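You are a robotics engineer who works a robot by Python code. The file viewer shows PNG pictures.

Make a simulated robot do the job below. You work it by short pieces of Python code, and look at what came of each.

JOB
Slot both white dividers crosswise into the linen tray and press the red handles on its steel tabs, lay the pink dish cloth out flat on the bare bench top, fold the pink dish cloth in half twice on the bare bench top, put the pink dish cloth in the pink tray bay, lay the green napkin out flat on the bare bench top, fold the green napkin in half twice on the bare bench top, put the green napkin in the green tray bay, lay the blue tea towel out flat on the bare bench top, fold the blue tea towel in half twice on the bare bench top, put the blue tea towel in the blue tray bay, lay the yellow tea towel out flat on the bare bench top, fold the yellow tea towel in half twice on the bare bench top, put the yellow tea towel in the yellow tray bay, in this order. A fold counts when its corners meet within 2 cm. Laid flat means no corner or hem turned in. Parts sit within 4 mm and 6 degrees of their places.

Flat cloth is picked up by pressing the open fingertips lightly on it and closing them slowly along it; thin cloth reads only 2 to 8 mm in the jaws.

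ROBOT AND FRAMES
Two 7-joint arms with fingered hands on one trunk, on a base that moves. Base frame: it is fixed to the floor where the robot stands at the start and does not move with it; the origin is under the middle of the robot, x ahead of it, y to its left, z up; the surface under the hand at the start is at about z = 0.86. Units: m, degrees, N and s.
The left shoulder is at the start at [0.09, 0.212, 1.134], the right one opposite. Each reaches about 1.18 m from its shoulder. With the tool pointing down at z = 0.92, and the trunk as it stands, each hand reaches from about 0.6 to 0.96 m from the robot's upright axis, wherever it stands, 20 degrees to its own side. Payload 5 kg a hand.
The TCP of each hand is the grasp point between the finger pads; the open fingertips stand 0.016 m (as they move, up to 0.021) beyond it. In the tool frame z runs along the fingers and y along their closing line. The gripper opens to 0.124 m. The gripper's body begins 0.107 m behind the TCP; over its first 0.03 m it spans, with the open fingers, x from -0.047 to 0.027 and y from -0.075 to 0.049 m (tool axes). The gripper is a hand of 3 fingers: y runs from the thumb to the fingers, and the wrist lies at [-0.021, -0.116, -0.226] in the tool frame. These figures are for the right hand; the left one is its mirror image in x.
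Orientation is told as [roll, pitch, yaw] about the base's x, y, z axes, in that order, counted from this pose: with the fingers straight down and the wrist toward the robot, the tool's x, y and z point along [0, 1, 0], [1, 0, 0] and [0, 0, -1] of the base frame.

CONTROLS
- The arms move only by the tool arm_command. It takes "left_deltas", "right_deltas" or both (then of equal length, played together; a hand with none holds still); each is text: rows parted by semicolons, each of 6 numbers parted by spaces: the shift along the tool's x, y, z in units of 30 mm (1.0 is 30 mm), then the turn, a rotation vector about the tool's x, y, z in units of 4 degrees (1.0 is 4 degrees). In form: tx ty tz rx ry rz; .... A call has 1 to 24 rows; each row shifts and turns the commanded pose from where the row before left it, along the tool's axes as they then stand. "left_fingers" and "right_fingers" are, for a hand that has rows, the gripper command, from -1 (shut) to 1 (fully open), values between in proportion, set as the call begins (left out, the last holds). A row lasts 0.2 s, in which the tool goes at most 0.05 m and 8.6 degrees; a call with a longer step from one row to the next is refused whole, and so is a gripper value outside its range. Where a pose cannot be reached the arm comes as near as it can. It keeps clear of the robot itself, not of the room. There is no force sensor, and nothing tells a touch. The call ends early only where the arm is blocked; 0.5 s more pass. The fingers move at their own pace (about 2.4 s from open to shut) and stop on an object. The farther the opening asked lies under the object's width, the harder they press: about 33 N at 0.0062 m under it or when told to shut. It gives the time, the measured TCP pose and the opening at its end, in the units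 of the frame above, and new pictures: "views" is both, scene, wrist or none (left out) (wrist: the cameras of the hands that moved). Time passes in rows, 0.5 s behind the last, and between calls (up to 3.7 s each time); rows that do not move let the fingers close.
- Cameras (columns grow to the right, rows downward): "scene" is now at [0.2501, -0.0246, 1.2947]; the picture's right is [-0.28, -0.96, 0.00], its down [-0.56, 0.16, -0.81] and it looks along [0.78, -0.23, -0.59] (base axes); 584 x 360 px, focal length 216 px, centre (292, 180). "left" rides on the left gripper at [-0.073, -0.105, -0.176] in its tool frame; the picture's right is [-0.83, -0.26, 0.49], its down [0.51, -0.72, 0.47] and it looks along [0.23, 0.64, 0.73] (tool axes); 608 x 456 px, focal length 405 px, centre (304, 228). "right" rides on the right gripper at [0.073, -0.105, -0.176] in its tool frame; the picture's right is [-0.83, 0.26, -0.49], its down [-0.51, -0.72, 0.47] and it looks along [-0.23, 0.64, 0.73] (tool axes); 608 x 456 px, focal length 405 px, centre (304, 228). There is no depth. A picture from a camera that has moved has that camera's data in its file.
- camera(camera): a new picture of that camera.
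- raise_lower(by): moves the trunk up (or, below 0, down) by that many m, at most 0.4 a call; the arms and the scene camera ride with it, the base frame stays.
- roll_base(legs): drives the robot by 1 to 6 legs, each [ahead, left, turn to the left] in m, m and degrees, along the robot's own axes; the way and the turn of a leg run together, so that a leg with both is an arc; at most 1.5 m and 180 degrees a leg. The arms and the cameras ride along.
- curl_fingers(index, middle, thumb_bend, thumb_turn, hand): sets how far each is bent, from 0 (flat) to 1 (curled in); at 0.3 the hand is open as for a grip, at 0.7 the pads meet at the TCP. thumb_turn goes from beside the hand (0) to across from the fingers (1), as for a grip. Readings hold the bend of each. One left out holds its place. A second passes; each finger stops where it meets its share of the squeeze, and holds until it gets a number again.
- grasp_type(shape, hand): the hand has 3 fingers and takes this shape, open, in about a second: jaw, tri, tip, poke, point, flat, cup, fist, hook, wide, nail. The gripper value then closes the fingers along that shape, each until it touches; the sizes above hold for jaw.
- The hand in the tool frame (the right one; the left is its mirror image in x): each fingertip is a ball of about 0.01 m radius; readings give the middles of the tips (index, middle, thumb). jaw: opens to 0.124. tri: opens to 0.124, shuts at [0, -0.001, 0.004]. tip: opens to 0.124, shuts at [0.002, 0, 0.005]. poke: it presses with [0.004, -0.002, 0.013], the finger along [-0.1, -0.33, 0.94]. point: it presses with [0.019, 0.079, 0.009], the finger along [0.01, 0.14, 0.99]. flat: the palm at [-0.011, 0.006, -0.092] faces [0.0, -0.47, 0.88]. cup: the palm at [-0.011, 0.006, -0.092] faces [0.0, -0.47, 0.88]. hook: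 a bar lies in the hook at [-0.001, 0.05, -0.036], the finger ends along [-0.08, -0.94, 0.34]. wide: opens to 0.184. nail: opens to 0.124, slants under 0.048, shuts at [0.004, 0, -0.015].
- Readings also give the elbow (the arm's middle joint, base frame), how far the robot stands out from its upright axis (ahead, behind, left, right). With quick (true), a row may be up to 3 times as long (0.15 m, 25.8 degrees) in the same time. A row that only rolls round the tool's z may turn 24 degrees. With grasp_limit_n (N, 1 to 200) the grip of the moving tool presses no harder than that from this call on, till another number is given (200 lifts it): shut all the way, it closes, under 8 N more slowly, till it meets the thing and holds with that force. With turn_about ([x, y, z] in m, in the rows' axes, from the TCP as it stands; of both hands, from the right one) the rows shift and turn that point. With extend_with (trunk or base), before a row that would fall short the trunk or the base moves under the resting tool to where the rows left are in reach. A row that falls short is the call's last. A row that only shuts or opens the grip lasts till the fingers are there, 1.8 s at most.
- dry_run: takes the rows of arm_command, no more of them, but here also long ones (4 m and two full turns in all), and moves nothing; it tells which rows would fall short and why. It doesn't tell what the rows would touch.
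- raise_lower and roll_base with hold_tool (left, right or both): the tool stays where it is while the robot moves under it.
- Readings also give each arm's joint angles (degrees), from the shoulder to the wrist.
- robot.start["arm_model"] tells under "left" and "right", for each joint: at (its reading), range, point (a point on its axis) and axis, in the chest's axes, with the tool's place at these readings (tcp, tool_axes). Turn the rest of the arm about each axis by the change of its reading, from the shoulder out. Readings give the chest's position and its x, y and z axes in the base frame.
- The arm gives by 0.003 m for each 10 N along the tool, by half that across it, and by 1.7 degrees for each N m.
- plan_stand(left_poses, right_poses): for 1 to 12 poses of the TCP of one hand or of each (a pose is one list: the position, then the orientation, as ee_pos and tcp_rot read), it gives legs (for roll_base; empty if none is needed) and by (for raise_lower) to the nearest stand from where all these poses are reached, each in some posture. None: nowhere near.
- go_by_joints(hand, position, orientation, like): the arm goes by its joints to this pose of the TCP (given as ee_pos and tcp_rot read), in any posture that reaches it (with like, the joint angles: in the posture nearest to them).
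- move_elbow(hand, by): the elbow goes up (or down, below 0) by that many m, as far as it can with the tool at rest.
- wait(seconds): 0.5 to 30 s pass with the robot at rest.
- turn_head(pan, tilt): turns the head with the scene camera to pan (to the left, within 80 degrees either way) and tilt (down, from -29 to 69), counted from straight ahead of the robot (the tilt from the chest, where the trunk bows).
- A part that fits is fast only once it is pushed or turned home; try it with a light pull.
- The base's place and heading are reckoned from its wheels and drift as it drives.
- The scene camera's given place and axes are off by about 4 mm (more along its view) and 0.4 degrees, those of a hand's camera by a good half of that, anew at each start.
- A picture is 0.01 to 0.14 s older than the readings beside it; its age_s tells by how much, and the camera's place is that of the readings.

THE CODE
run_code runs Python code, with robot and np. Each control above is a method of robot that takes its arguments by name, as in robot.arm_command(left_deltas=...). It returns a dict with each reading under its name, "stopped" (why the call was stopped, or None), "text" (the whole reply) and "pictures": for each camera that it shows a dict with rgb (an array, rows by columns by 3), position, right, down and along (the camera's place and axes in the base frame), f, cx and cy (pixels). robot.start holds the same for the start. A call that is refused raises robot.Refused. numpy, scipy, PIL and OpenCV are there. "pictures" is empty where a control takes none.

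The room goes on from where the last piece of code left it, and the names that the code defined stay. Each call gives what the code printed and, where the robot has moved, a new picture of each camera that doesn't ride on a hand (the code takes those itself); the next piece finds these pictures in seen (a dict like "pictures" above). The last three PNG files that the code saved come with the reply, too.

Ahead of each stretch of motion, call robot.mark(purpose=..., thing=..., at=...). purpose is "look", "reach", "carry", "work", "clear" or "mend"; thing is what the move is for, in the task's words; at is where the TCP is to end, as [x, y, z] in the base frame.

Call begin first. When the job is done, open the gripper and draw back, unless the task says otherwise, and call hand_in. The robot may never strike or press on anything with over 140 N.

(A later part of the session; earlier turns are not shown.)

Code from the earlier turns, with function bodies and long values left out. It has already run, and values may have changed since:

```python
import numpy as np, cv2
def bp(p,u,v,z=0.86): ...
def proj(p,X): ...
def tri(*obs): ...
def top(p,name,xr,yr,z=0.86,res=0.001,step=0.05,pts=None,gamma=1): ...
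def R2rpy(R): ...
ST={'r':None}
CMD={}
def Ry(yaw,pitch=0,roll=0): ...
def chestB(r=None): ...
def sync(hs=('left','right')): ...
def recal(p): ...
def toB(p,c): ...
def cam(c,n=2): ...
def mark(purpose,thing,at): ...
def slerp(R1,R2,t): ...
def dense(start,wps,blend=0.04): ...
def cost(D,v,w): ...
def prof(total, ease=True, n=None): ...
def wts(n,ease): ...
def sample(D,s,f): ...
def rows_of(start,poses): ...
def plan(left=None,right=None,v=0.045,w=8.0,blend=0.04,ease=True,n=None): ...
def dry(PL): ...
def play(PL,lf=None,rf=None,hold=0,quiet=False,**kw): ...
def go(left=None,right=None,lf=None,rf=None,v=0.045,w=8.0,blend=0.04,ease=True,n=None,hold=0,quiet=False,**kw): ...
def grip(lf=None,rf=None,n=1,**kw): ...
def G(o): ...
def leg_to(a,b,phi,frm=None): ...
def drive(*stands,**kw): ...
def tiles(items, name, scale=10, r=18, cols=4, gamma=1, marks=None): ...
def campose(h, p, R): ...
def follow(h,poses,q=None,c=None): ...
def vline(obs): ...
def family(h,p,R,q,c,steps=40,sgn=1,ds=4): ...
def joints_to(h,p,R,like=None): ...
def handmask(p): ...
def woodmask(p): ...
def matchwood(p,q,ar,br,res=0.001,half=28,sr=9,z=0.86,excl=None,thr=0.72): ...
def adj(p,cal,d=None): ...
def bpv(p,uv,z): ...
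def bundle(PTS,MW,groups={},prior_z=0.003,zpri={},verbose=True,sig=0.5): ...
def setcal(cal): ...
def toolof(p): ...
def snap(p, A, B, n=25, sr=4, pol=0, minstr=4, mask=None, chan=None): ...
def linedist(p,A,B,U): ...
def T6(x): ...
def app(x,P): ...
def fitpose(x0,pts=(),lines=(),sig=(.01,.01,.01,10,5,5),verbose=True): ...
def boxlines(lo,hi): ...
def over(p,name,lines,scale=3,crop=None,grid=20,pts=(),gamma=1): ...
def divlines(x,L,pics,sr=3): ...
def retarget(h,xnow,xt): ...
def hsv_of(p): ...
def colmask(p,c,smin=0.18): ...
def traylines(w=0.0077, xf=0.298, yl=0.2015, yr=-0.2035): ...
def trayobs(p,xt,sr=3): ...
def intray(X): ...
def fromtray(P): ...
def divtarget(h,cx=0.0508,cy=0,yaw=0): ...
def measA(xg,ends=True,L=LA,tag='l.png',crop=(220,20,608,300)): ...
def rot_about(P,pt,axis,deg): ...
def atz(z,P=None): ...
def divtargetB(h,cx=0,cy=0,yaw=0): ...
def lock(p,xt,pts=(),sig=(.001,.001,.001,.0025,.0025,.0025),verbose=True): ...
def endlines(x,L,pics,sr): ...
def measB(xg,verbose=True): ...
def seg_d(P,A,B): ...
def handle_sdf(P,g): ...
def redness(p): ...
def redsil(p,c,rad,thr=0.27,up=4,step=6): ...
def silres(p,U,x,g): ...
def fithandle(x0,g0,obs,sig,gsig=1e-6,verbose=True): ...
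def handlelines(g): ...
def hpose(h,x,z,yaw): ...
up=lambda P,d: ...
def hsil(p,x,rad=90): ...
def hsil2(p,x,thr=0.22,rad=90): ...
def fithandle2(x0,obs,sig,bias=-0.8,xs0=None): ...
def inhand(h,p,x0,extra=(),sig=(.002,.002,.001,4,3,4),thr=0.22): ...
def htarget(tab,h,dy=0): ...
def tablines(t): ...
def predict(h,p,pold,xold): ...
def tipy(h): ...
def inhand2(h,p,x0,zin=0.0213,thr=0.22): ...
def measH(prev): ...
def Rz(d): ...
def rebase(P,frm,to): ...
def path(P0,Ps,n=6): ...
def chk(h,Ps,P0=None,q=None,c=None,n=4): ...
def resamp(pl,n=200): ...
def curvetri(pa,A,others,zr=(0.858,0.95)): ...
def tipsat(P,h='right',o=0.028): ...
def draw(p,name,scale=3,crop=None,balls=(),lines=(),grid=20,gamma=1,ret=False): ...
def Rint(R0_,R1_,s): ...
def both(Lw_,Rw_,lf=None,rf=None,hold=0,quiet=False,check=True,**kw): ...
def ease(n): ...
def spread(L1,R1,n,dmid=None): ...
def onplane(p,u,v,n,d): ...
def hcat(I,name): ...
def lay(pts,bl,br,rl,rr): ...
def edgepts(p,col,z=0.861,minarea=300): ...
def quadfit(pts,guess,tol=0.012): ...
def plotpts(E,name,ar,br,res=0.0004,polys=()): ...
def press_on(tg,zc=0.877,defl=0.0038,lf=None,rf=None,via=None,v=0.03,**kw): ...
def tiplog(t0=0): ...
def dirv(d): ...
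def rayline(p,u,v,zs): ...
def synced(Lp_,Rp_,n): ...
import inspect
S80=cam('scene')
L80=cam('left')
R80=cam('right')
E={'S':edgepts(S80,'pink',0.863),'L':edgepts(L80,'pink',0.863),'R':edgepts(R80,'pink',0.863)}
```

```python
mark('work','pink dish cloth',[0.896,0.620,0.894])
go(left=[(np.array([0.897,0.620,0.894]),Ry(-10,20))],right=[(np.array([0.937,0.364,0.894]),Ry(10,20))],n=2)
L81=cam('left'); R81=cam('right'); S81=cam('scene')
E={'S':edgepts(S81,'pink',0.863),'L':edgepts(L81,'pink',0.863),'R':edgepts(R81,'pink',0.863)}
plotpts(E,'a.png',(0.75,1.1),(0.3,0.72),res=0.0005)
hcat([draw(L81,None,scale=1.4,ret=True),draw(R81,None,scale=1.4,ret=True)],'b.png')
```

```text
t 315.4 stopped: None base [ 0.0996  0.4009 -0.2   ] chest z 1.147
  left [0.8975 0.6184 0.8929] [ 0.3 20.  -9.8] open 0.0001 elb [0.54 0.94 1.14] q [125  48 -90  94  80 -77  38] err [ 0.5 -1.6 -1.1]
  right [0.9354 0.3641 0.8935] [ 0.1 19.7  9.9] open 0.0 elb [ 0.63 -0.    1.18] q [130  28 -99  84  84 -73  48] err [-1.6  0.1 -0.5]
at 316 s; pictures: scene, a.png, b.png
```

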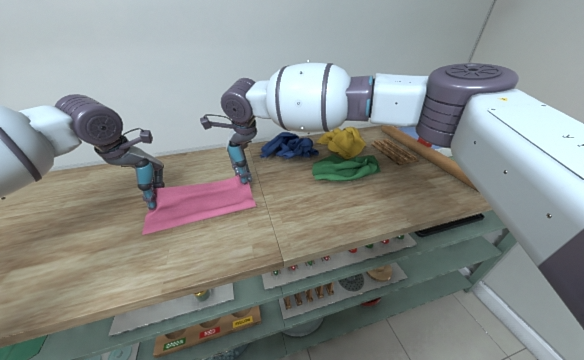

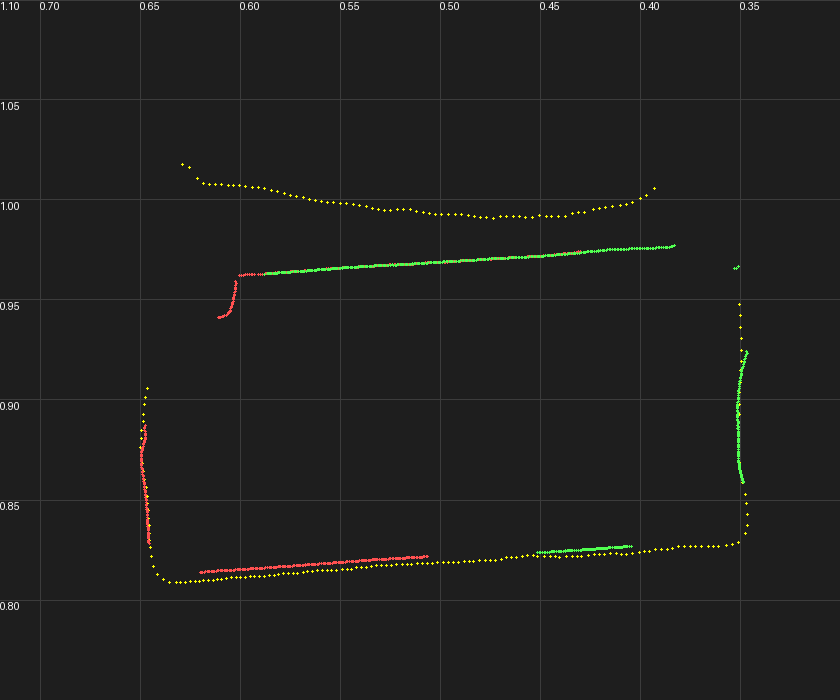

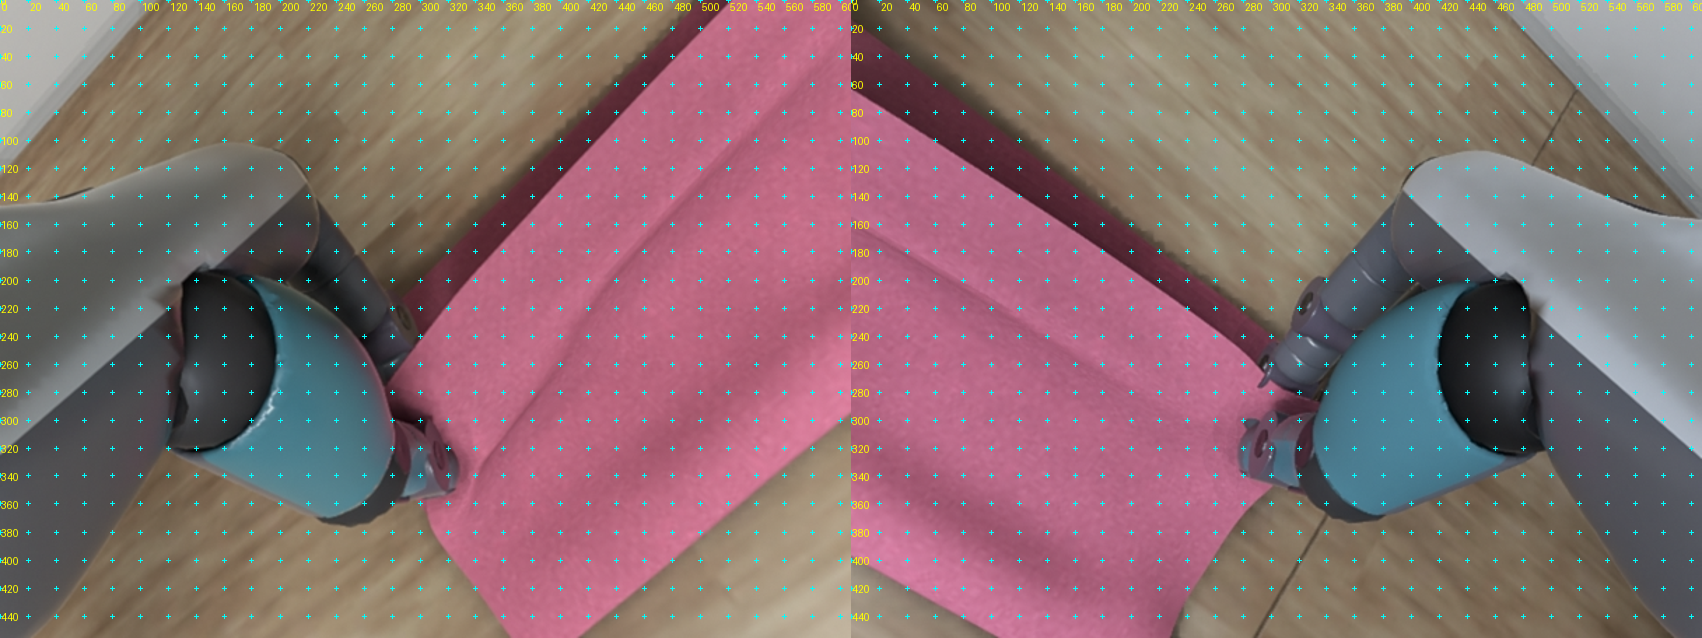

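```python
mark('clear','pink dish cloth',[0.90,0.71,0.96])
L0,R0=CMD['left'],CMD['right']
Lr=[L0,L0,L0]+[(L0[0]+np.array(d),Ry(-10,p)) for d,p in (((0.002,0.010,0),20),((0.004,0.030,0.001),20),((0.006,0.055,0.003),19),((0.008,0.078,0.014),16),((0.008,0.092,0.040),11),((0.006,0.097,0.066),6))]
Rr=[R0,R0,R0]+[(R0[0]+np.array(d),Ry(10,p)) for d,p in (((0.002,-0.008,0),20),((0.004,-0.024,0.001),20),((0.006,-0.043,0.003),19),((0.006,-0.060,0.014),16),((0.002,-0.068,0.040),11),((-0.004,-0.070,0.066),6))]
both(Lr,Rr,lf=G(0.035),rf=G(0.035))
L82=cam('left'); R82=cam('right'); S82=cam('scene')
E={'S':edgepts(S82,'pink',0.863),'L':edgepts(L82,'pink',0.863),'R':edgepts(R82,'pink',0.863)}
plotpts(E,'a.png',(0.75,1.1),(0.3,0.72),res=0.0005)
hcat([draw(L82,None,scale=1.4,ret=True),draw(R82,None,scale=1.4,ret=True)],'b.png')
draw(S82,'c.png',scale=8,crop=(125,150,275,245))
```

```text
t 318.9 stopped: None base [ 0.0994  0.4009 -0.2   ] chest z 1.1465
  left [0.9028 0.7175 0.9596] [ 0.4  6.  -9.9] open 0.0356 elb [0.46 1.01 1.16] q [128  60 -88 100  76 -69  33] err [-0.2  0.5 -0.4]
  right [0.9321 0.2941 0.9624] [-0.2  5.7 10. ] open 0.0362 elb [ 0.57 -0.09  1.21] q [135  40 -98  97  74 -68  52] err [-0.9  0.1  2.4]
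at 322 s; pictures: scene, a.png, b.png, c.png
```

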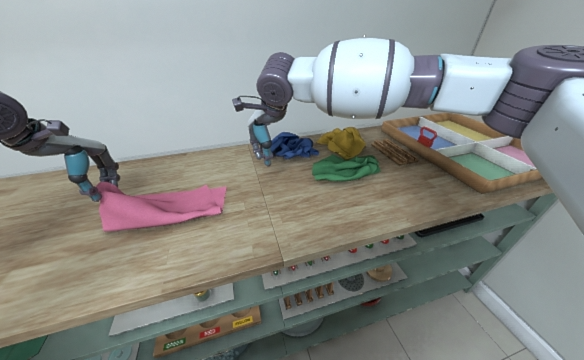

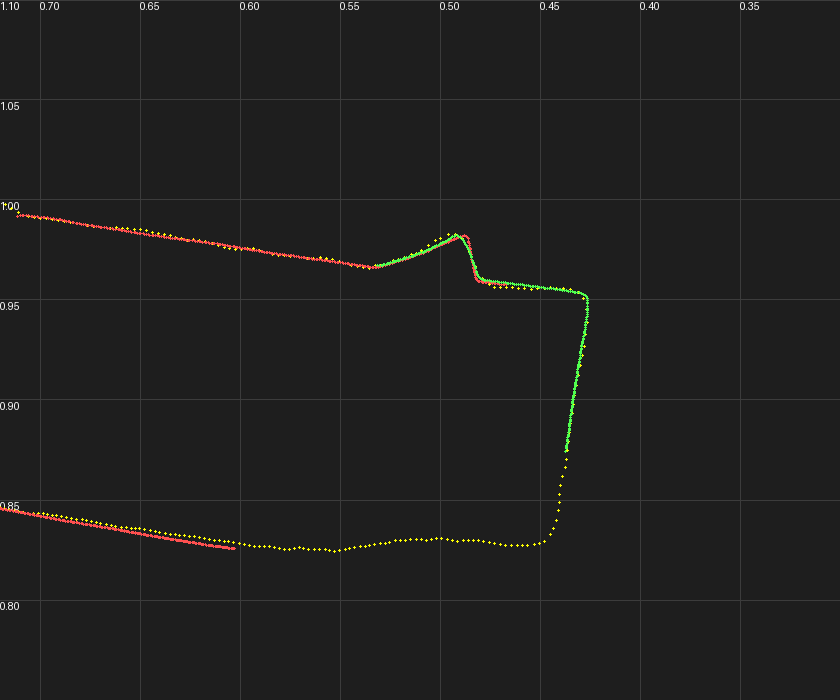

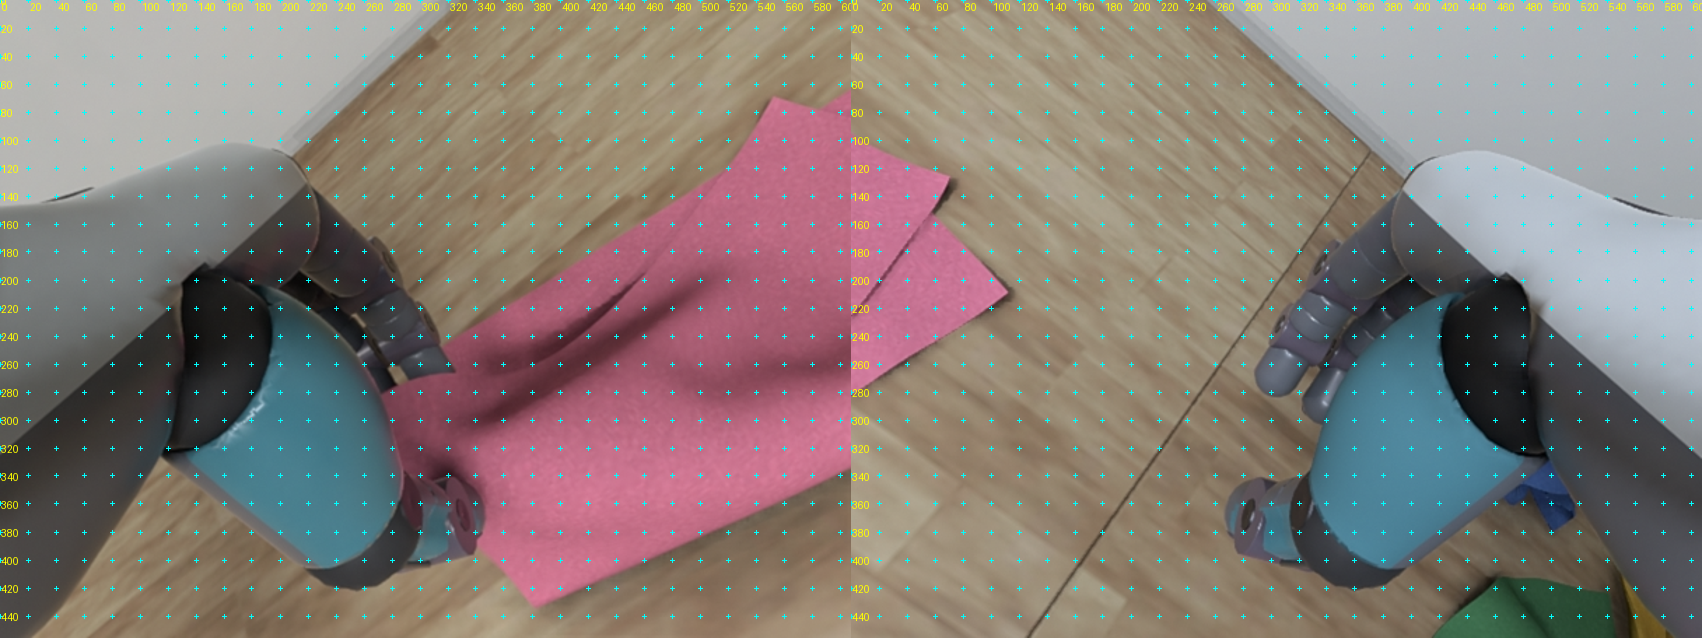

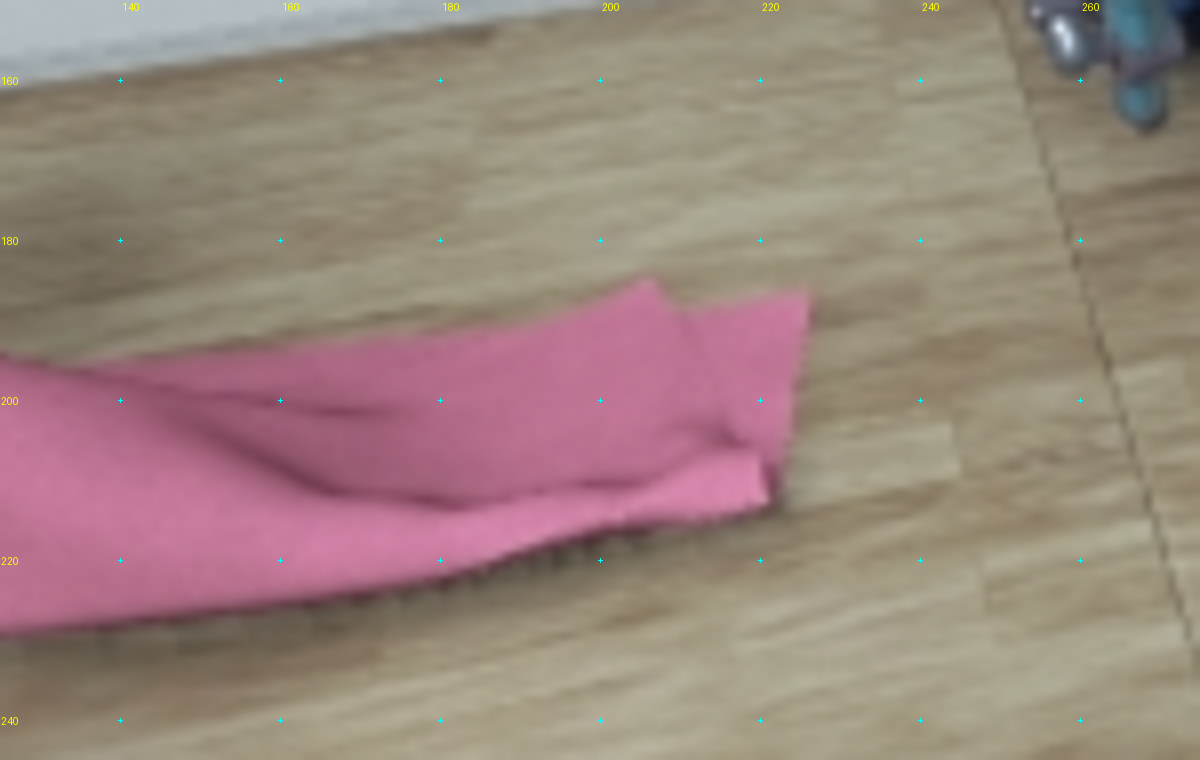

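```python
draw(S82,'a.png',scale=12,crop=(55,150,145,235),grid=10,gamma=0.8)
draw(L82,'b.png',scale=5,crop=(220,200,420,440),gamma=0.7)
print(ST['r']['text'][:1500])
```

```text
clock: 318.9
left_ee_pos: [1.0577, 0.4594, 0.9596]
left_tcp_rot: [0.4, 6.0, -24.9]
left_opening: 0.0356
left_shape: jaw
left_bend: [0.59, 0.59, 0.59, 1.0]
left_fingertips: [[-0.0075, 0.0274, 0.0052], [0.0161, 0.0268, 0.0059], [0.0004, -0.0278, 0.0037]]
left_joint angles: [127.7, 60.4, -87.9, 100.5, 76.3, -68.7, 32.8]
left_elbow: [0.7022, 0.8571, 1.1552]
right_ee_pos: [0.9765, 0.0428, 0.9624]
right_tcp_rot: [-0.2, 5.7, -5.0]
right_opening: 0.0362
right_shape: jaw
right_bend: [0.59, 0.59, 0.59, 1.0]
right_fingertips: [[0.0088, 0.028, 0.0042], [-0.0157, 0.0275, 0.004], [0.0003, -0.0281, 0.0036]]
right_joint angles: [135.2, 39.7, -98.2, 97.3, 74.3, -67.5, 51.9]
right_elbow: [0.5294, -0.2356, 1.21]
left joints allow a turn about the tool's z of: [180.0, -160.0]
right joints allow a turn about the tool's z of: [150.0, -150.0]
trunk travel left (down, up): [-0.325, 0.238]
robot x, y, heading: [0.1998, 0.3615, -15.2]
stands out: [0.915, 0.289, 0.692, 0.575]
chest position: [0.2703, 0.3418, 1.1465]
chest axes: [[0.803, -0.2169, -0.5551], [0.2608, 0.9654, 0.0001], [0.5359, -0.1448, 0.8318]]
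head pan, tilt: [-16.2, 35.9]
at 322 s; pictures: a.png, b.png
```

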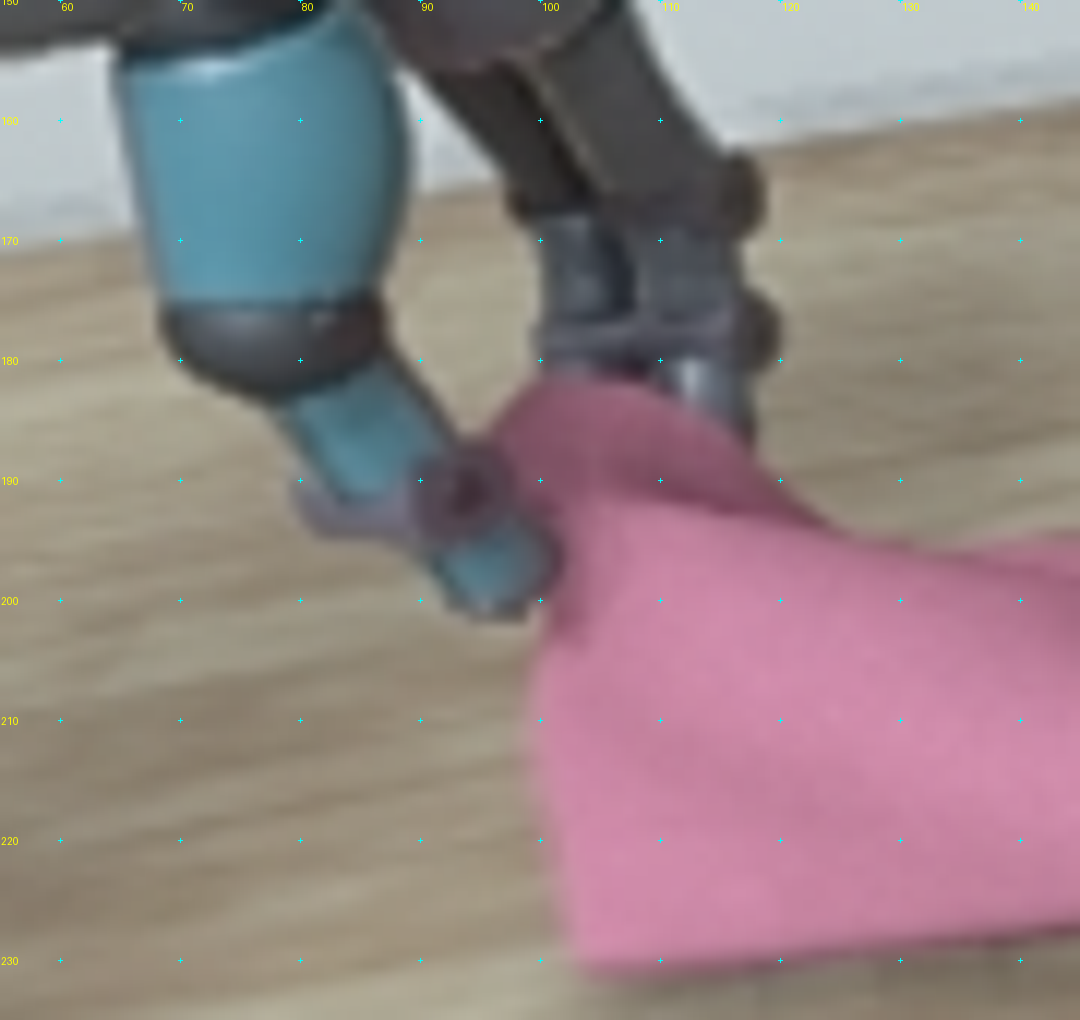

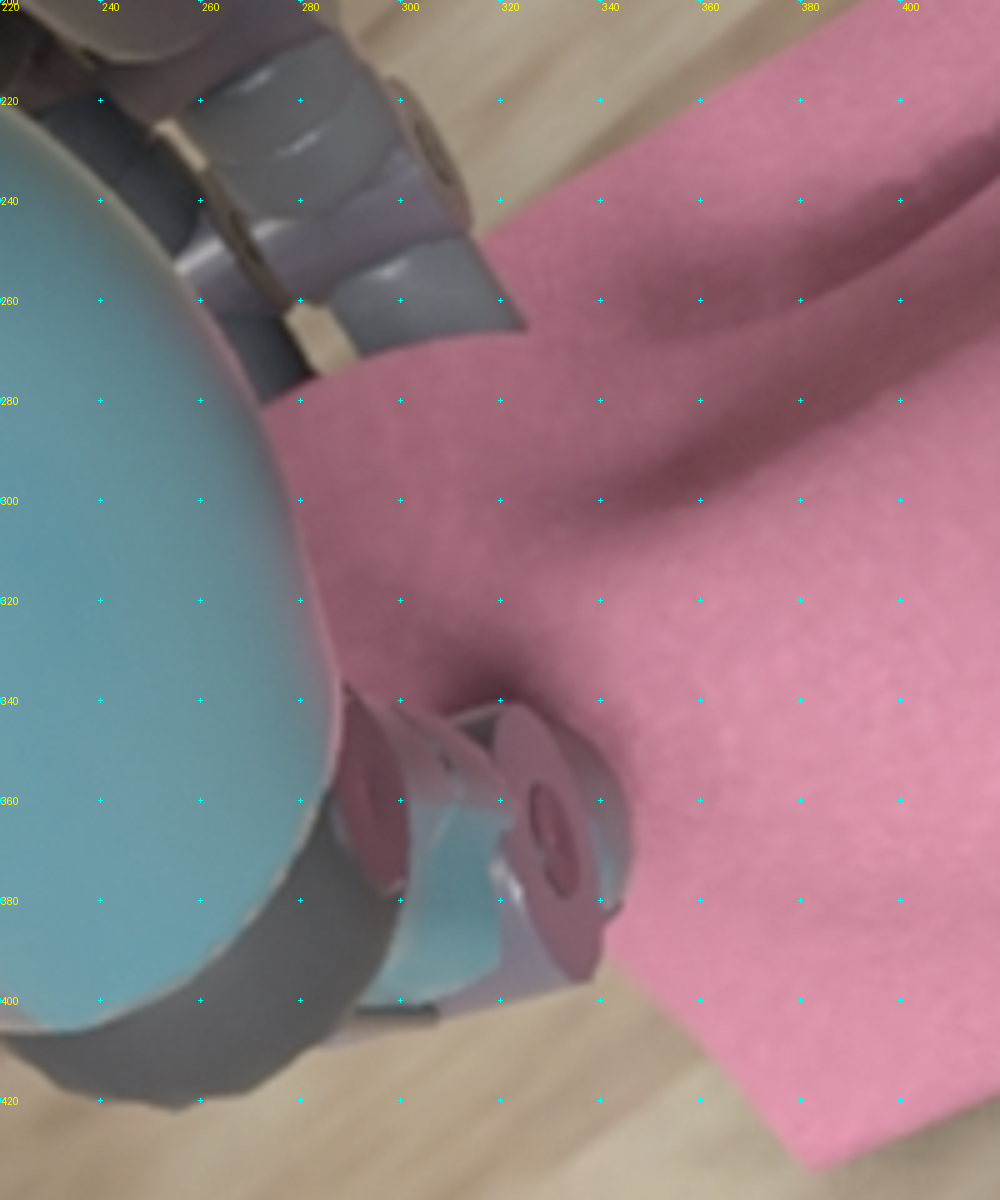

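```python
c0=chestB(); print(np.round(c0[0],3), np.round(c0[1],3))
def cshift(da=0,db=0,dz=0): 
    c=chestB(); return (c[0]+np.array([da,db,dz]),c[1])
qL=np.array([126,49,-90,97,79,-76,39.]); qR=np.array([132,29,-99,87,83,-72,50.])
for da in (0,-0.05,-0.1,-0.15):
    c=cshift(da); print('--- base a',0.1+da)
    for yaw,pit in ((0,-60),(20,-55),(35,-55)):
        Ps=[(np.array([0.85,0.28,0.90]),Ry(10,10)),(np.array([0.72,0.28,0.95]),Ry(yaw,-30)),(np.array([0.60,0.28,0.88]),Ry(yaw,pit)),(np.array([0.61,0.28,0.862]),Ry(yaw,pit))]
        ps=path(Ps[0],Ps,5); o=follow('right',ps,qR,c); print('yaw',yaw,'pit',pit,'q',np.round(o[-1][0]),'e',np.round(o[-1][1],3),'elb',np.round(o[-1][2],2))
    for a in (0.85,1.035):
        for pit in (0,15):
            Ps=[(np.array([0.85,0.28,0.90]),Ry(10,10)),(np.array([a,0.28,0.90]),Ry(5,pit))]
            o=follow('right',path(Ps[0],Ps,5),qR,c); print('  far',a,pit,'q',np.round(o[-1][0]),'e',np.round(o[-1][1],3))
```

```text
[0.173 0.4   1.146] [[ 0.832  0.002  0.555]
 [-0.002  1.    -0.001]
 [-0.555  0.     0.832]]
--- base a 0.1
yaw 0 pit -60 q [ 100.   45. -128.  144.  -61. -114.  101.] e 0.032 elb [ 0.51 -0.13  0.97]
yaw 20 pit -55 q [ 121.   57. -146.  144.  -64.  -85.  121.] e 0.042 elb [ 0.46 -0.2   1.09]
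yaw 35 pit -55 q [ 128.   71. -146.  144.  -72.  -56.  129.] e 0.016 elb [ 0.37 -0.26  1.12]
  far 0.85 0 q [ 133.   47. -102.  116.   58.  -67.   72.] e 0.0
  far 0.85 15 q [ 134.   43. -102.  106.   77.  -72.   60.] e 0.0
  far 1.035 0 q [ 130.   34. -101.   83.   67.  -58.   53.] e 0.0
  far 1.035 15 q [ 130.   28. -100.   69.   84.  -68.   39.] e 0.0
--- base a 0.05
yaw 0 pit -60 q [ 114.   43. -134.  144.  -47. -114.  110.] e 0.009 elb [ 0.5  -0.12  1.05]
yaw 20 pit -55 q [ 128.   56. -146.  144.  -54.  -82.  122.] e 0.015 elb [ 0.43 -0.2   1.13]
yaw 35 pit -55 q [ 81.  76. -88. 141. -61. -39. 118.] e 0.0 elb [ 0.25 -0.27  1.04]
  far 0.85 0 q [ 132.   44. -102.  108.   60.  -65.   67.] e 0.0
  far 0.85 15 q [ 133.   40. -101.   97.   78.  -71.   55.] e 0.0
  far 1.035 0 q [ 129.   30. -100.   72.   70.  -56.   46.] e 0.0
  far 1.035 15 q [128.  22. -99.  56.  86. -68.  31.] e 0.0
--- base a 0.0
yaw 0 pit -60 q [ 110.   48. -123.  140.  -44. -103.  107.] e 0.0 elb [ 0.41 -0.15  1.04]
yaw 20 pit -55 q [  94.   67. -101.  141.  -48.  -61.  107.] e 0.0 elb [ 0.28 -0.24  1.02]
yaw 35 pit -55 q [ 72.  72. -73. 136. -56. -32. 115.] e 0.0 elb [ 0.21 -0.26  1.  ]
  far 0.85 0 q [ 131.   41. -101.   99.   62.  -62.   62.] e 0.0
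  far 0.85 15 q [ 132.   36. -100.   88.   80.  -70.   50.] e 0.0
  far 1.035 0 q [127.  24. -98.  59.  75. -54.  38.] e 0.0
  far 1.035 15 q [126.  13. -96.  36.  89. -68.  19.] e 0.0
--- base a -0.04999999999999999
yaw 0 pit -60 q [ 110.   49. -119.  135.  -41.  -97.  108.] e 0.0 elb [ 0.36 -0.15  1.04]
yaw 20 pit -55 q [ 93.  65. -95. 135. -44. -56. 107.] e 0.0 elb [ 0.24 -0.23  1.01]
yaw 35 pit -55 q [ 63.  67. -58. 130. -49. -25. 107.] e 0.0 elb [ 0.16 -0.24  0.96]
  far 0.85 0 q [ 130.   37. -101.   90.   65.  -60.   57.] e 0.0
  far 0.85 15 q [130.  32. -99.  78.  82. -69.  43.] e 0.0
  far 1.035 0 q [125.  16. -96.  42.  80. -53.  26.] e 0.0
  far 1.035 15 q [124.  -3. -93.   2.  94. -68.   0.] e 0.028
at 322 s; pictures: none, as the robot has not moved
```

```python
mark('mend','pink dish cloth',[0.92,0.58,1.26])
grip(lf=-1,n=5,grasp_limit_n=9)
Lp=[(np.array([0.91,0.66,1.10]),Ry(-10,0,10)),(np.array([0.92,0.56,1.26]),Ry(-10,-5,25))]
Rp=[(np.array([0.93,0.29,1.00]),Ry(8,0,25)),(np.array([0.93,0.32,1.02]),Ry(5,0,55))]
chk('left',Lp,n=2); chk('right',Rp,n=2)
A_,B_=synced(Lp,Rp,11)
r=both(A_,B_,rf=G(0.04))
S83=cam('scene'); draw(S83,'a.png',scale=2)
```

```text
t 323.7 stopped: None base [ 0.0995  0.4009 -0.2   ] chest z 1.1465
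  left [0.9032 0.7178 0.9595] [ 0.3  6.2 -9.9] open 0.0097 elb [0.46 1.01 1.16] q [128  60 -88 100  76 -69  33] err [ 0.2  0.8 -0.5]
  right [0.9318 0.2941 0.9622] [-0.1  5.9 10. ] open 0.0362 elb [ 0.57 -0.09  1.21] q [135  40 -98  97  75 -68  52] err [-1.2  0.1  2.2]
left [0.907 0.688 1.03 ] [  5.   3. -10.] q [133.  57. -87. 102.  74. -75.  35.] e 0.0 elb [0.48 0.99 1.18]
left [0.91 0.66 1.1 ] [ 10.   0. -10.] q [138.  53. -86. 102.  72. -80.  37.] e 0.0 elb [0.5  0.97 1.22]
left [0.915 0.61  1.18 ] [ 17.  -2. -10.] q [144.  45. -86. 100.  69. -88.  38.] e 0.0 elb [0.53 0.92 1.27]
left [0.92 0.56 1.26] [ 25.  -5. -10.] q [150.  36. -86.  94.  66. -94.  36.] e 0.0 elb [0.55 0.86 1.32]
right [0.932 0.292 0.98 ] [12.  3.  9.] q [132.  45. -94.  99.  78. -60.  53.] e 0.0 elb [ 0.55 -0.13  1.19]
right [0.93 0.29 1.  ] [25.  0.  8.] q [129.  50. -90. 100.  83. -51.  55.] e 0.0 elb [ 0.52 -0.16  1.17]
right [0.93  0.305 1.01 ] [40. -0.  7.] q [124.  52. -87. 100.  90. -41.  55.] e 0.0 elb [ 0.51 -0.17  1.14]
right [0.93 0.32 1.02] [55.  0.  5.] q [118.  54. -83. 100.  99. -31.  54.] e 0.0 elb [ 0.5  -0.18  1.11]
t 327.0 stopped: None base [ 0.0996  0.4008 -0.2   ] chest z 1.1444
  left [0.9187 0.5589 1.2597] [ 25.4  -4.7 -10.1] open 0.0 elb [0.55 0.86 1.32] q [151  36 -86  94  67 -94  36] err [-1.3 -1.1 -0.3]
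  right [0.9292 0.3205 1.0194] [54.9 -0.1  5. ] open 0.0408 elb [ 0.5  -0.18  1.11] q [119  54 -83 100  98 -31  55] err [-0.8  0.5 -0.6]
at 328 s; pictures: scene, a.png
```

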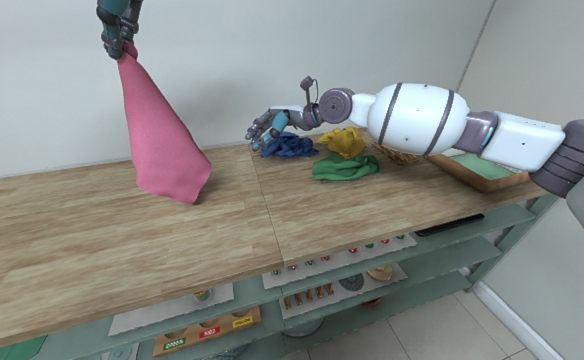

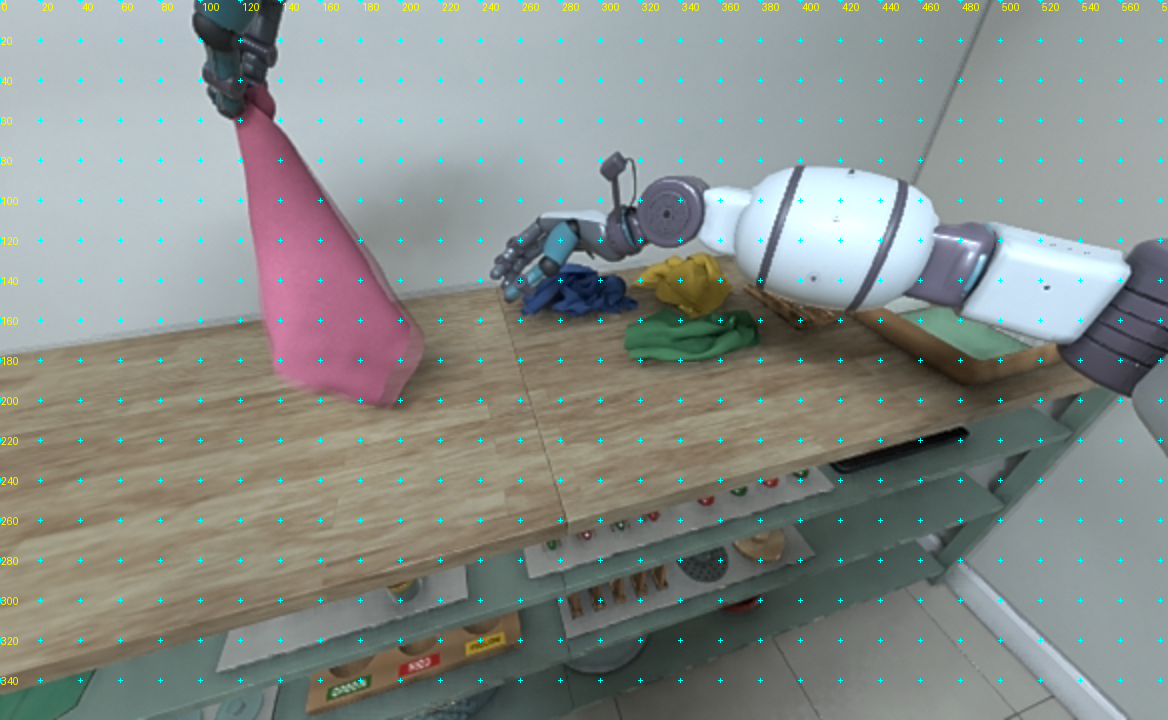

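```python
mark('mend','pink dish cloth',[0.80,0.58,1.26])
r=drive((-0.02,0.42,0))
print({h:(np.round(CMD[h][0],3),np.round(R2rpy(CMD[h][1]),1)) for h in CMD})
S84=cam('scene',1); R84=cam('right',1); L84=cam('left',1)
draw(S84,'a.png',scale=2)
hcat([draw(L84,None,scale=1.4,ret=True),draw(R84,None,scale=1.4,ret=True)],'b.png')
```

```text
t 330.4 stopped: None base [-0.0247  0.4165  0.2   ] chest z 1.1447
  left [0.7962 0.5804 1.2602] [25.3 -5.  -9.8] open 0.0 elb [0.43 0.88 1.32] q [150  36 -86  94  66 -94  36] err [0. 0. 0.]
  right [0.8078 0.3414 1.0192] [54.9  0.1  5.1] open 0.0407 elb [ 0.38 -0.16  1.11] q [119  54 -83 100  98 -31  55] err [0. 0. 0.]
{'left': (array([0.796, 0.58 , 1.26 ]), array([25.3, -5. , -9.8])), 'right': (array([0.808, 0.341, 1.019]), array([54.9,  0.1,  5.1]))}
at 332 s; pictures: scene, a.png, b.png
```

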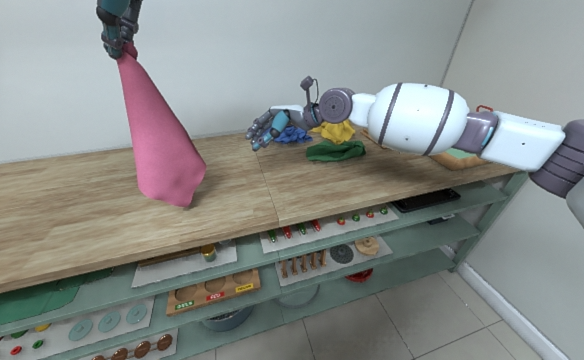

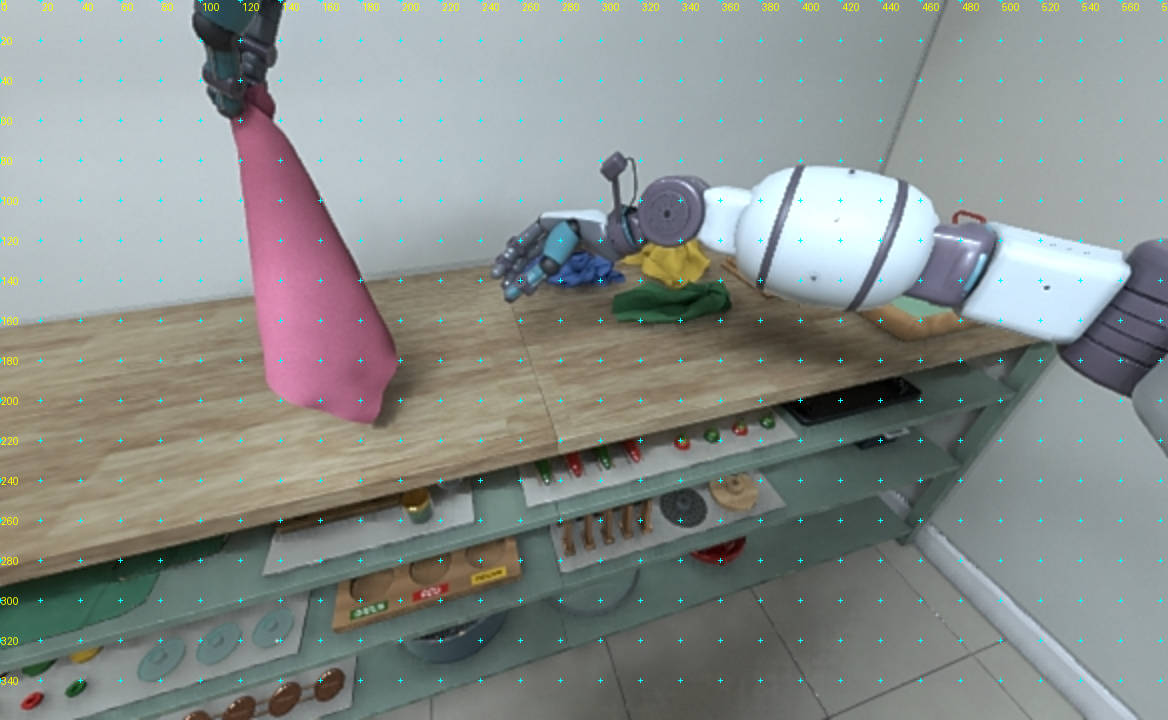

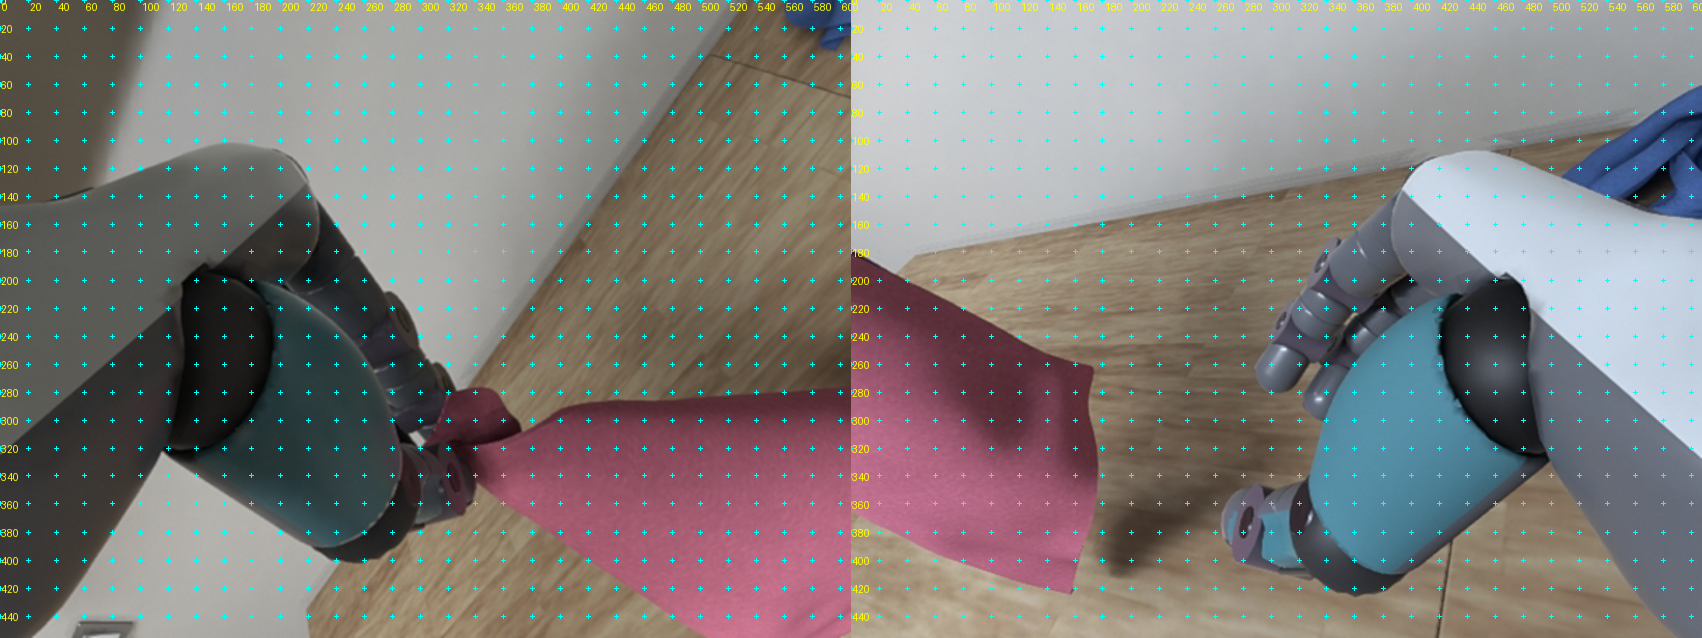

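```python
S85=cam('scene',1); R85=cam('right',1); L85=cam('left',1)
draw(S85,'a.png',scale=6,crop=(90,30,240,225),grid=10,gamma=0.9)
draw(R85,'b.png',scale=4,crop=(0,160,240,456),gamma=0.7)
draw(L85,'c.png',scale=4,crop=(260,230,500,420),gamma=0.6)
```

```text
at 337 s; pictures: a.png, b.png, c.png
```

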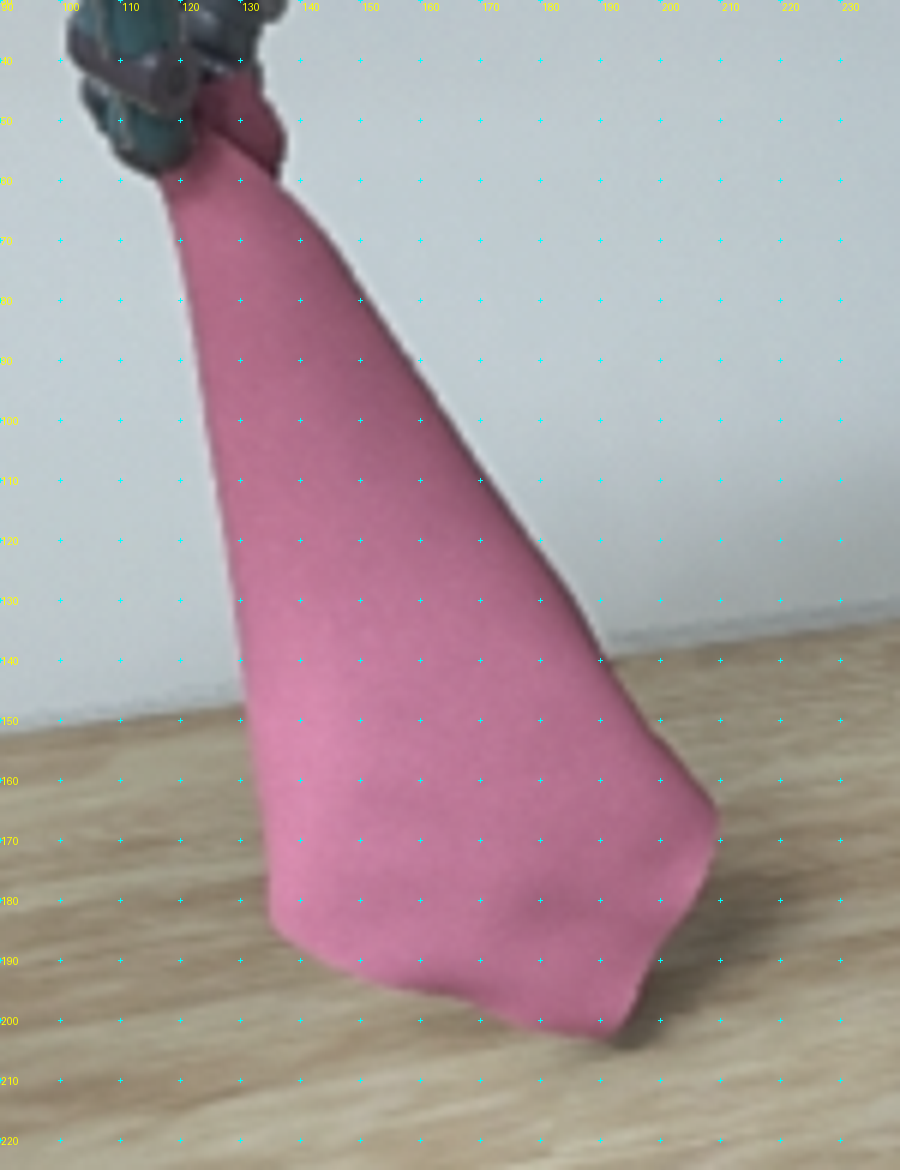

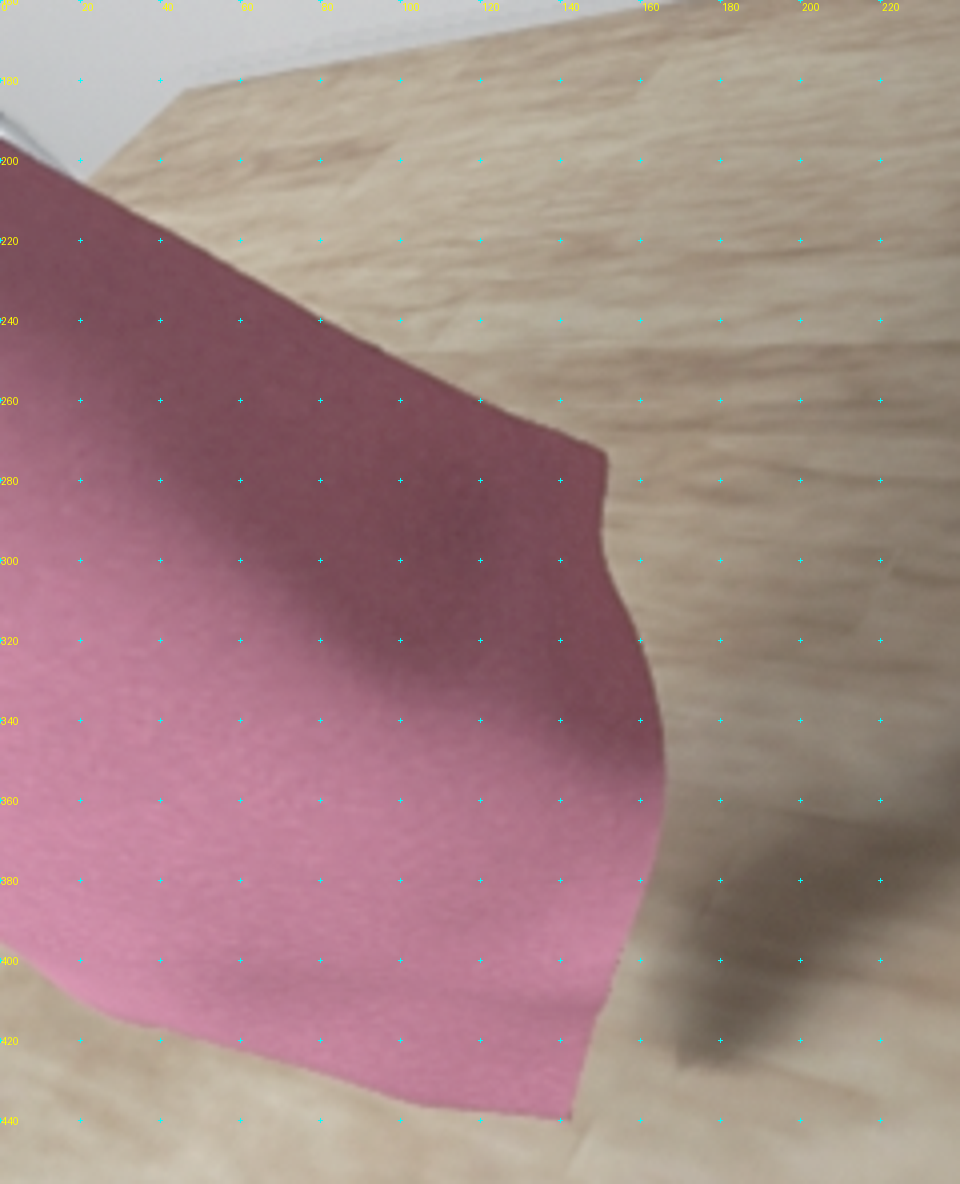

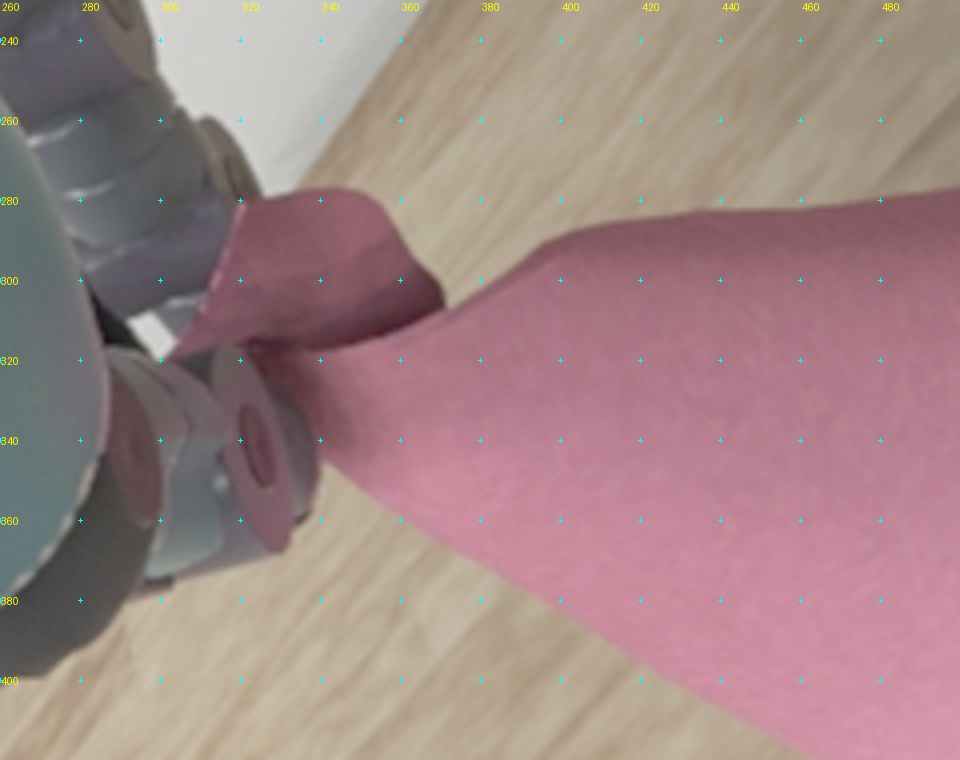

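```python
A_=tri((S85,209.5,165),(R85,152,273)); print('A',A_)
print('bottom',tri((S85,192,203),(R85,143,439)))
print(curvetri(R85,[(150,295),(160,320),(166,350),(162,375),(150,410)],[(S85,[(209.5,165),(208,175),(204,183),(199,189),(195,199),(192,203)])],zr=(0.88,1.1)))
print(curvetri(R85,[(120,260),(80,239),(40,217),(0,194)],[(S85,[(209.5,165),(199,152),(191,140),(185,128),(170,108),(150,78)])],zr=(0.95,1.2)))
for i in range(3):
    p=cam('right',1); m=np.asarray(colmask(p,'pink')); ys,xs=np.nonzero(m[200:300,:250]); j=np.argmax(xs-0.6*ys); print(xs[j],ys[j]+200)
```

```text
A (array([0.8223, 0.4871, 0.9879]), [array([-5.4, -8.8]), array([18.5, 32.2])])
bottom (array([0.7415, 0.5409, 0.8926]), [array([-0.5, -0.4]), array([1.3, 1.7])])
(150, 295) [0.818 0.489 1.007] 49.6
(160, 320) [0.807 0.485 0.99 ] 26.9
(166, 350) [0.791 0.476 0.977] 3.6
(162, 375) [0.776 0.478 0.967] 0.2
(150, 410) [0.755 0.492 0.948] 0.2
[[0.818  0.489  1.0075]
 [0.8075 0.4848 0.9905]
 [0.7909 0.4764 0.9775]
 [0.7762 0.4784 0.967 ]
 [0.7554 0.4916 0.9485]]
(120, 260) [0.83  0.508 1.034] 0.6
(80, 239) [0.823 0.512 1.065] 0.4
(40, 217) [0.818 0.518 1.092] 0.3
(0, 194) [0.815 0.525 1.116] 0.1
[[0.8297 0.5081 1.034 ]
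 [0.8227 0.512  1.0655]
 [0.8179 0.5179 1.0925]
 [0.815  0.5254 1.1165]]
157 278
157 278
157 278
at 337 s; pictures: none, as the robot has not moved
```

```python
S86=cam('scene'); R86=cam('right')
for z in (1.02,1.01,1.0,0.99,0.98,0.97):
    X=bp(R86,157,278,z); print(np.round(X,3),'d',round(np.linalg.norm(X-CMD['left'][0]),3),'scene px',np.round(proj(S86,X),1))
hcat([draw(S86,None,scale=6,crop=(150,110,240,225),grid=10,gamma=0.9,ret=True),draw(R86,None,scale=3,crop=(0,160,240,456),gamma=0.7,ret=True)],'a.png')
```

```text
[0.825 0.475 1.02 ] d 0.264 scene px [205.7 145.1]
[0.832 0.49  1.01 ] d 0.268 scene px [201. 148.]
[0.839 0.506 1.   ] d 0.274 scene px [196.5 150.7]
[0.846 0.521 0.99 ] d 0.281 scene px [192.1 153.4]
[0.853 0.536 0.98 ] d 0.289 scene px [187.8 156. ]
[0.86  0.551 0.97 ] d 0.299 scene px [183.6 158.6]
at 337 s; pictures: a.png
```

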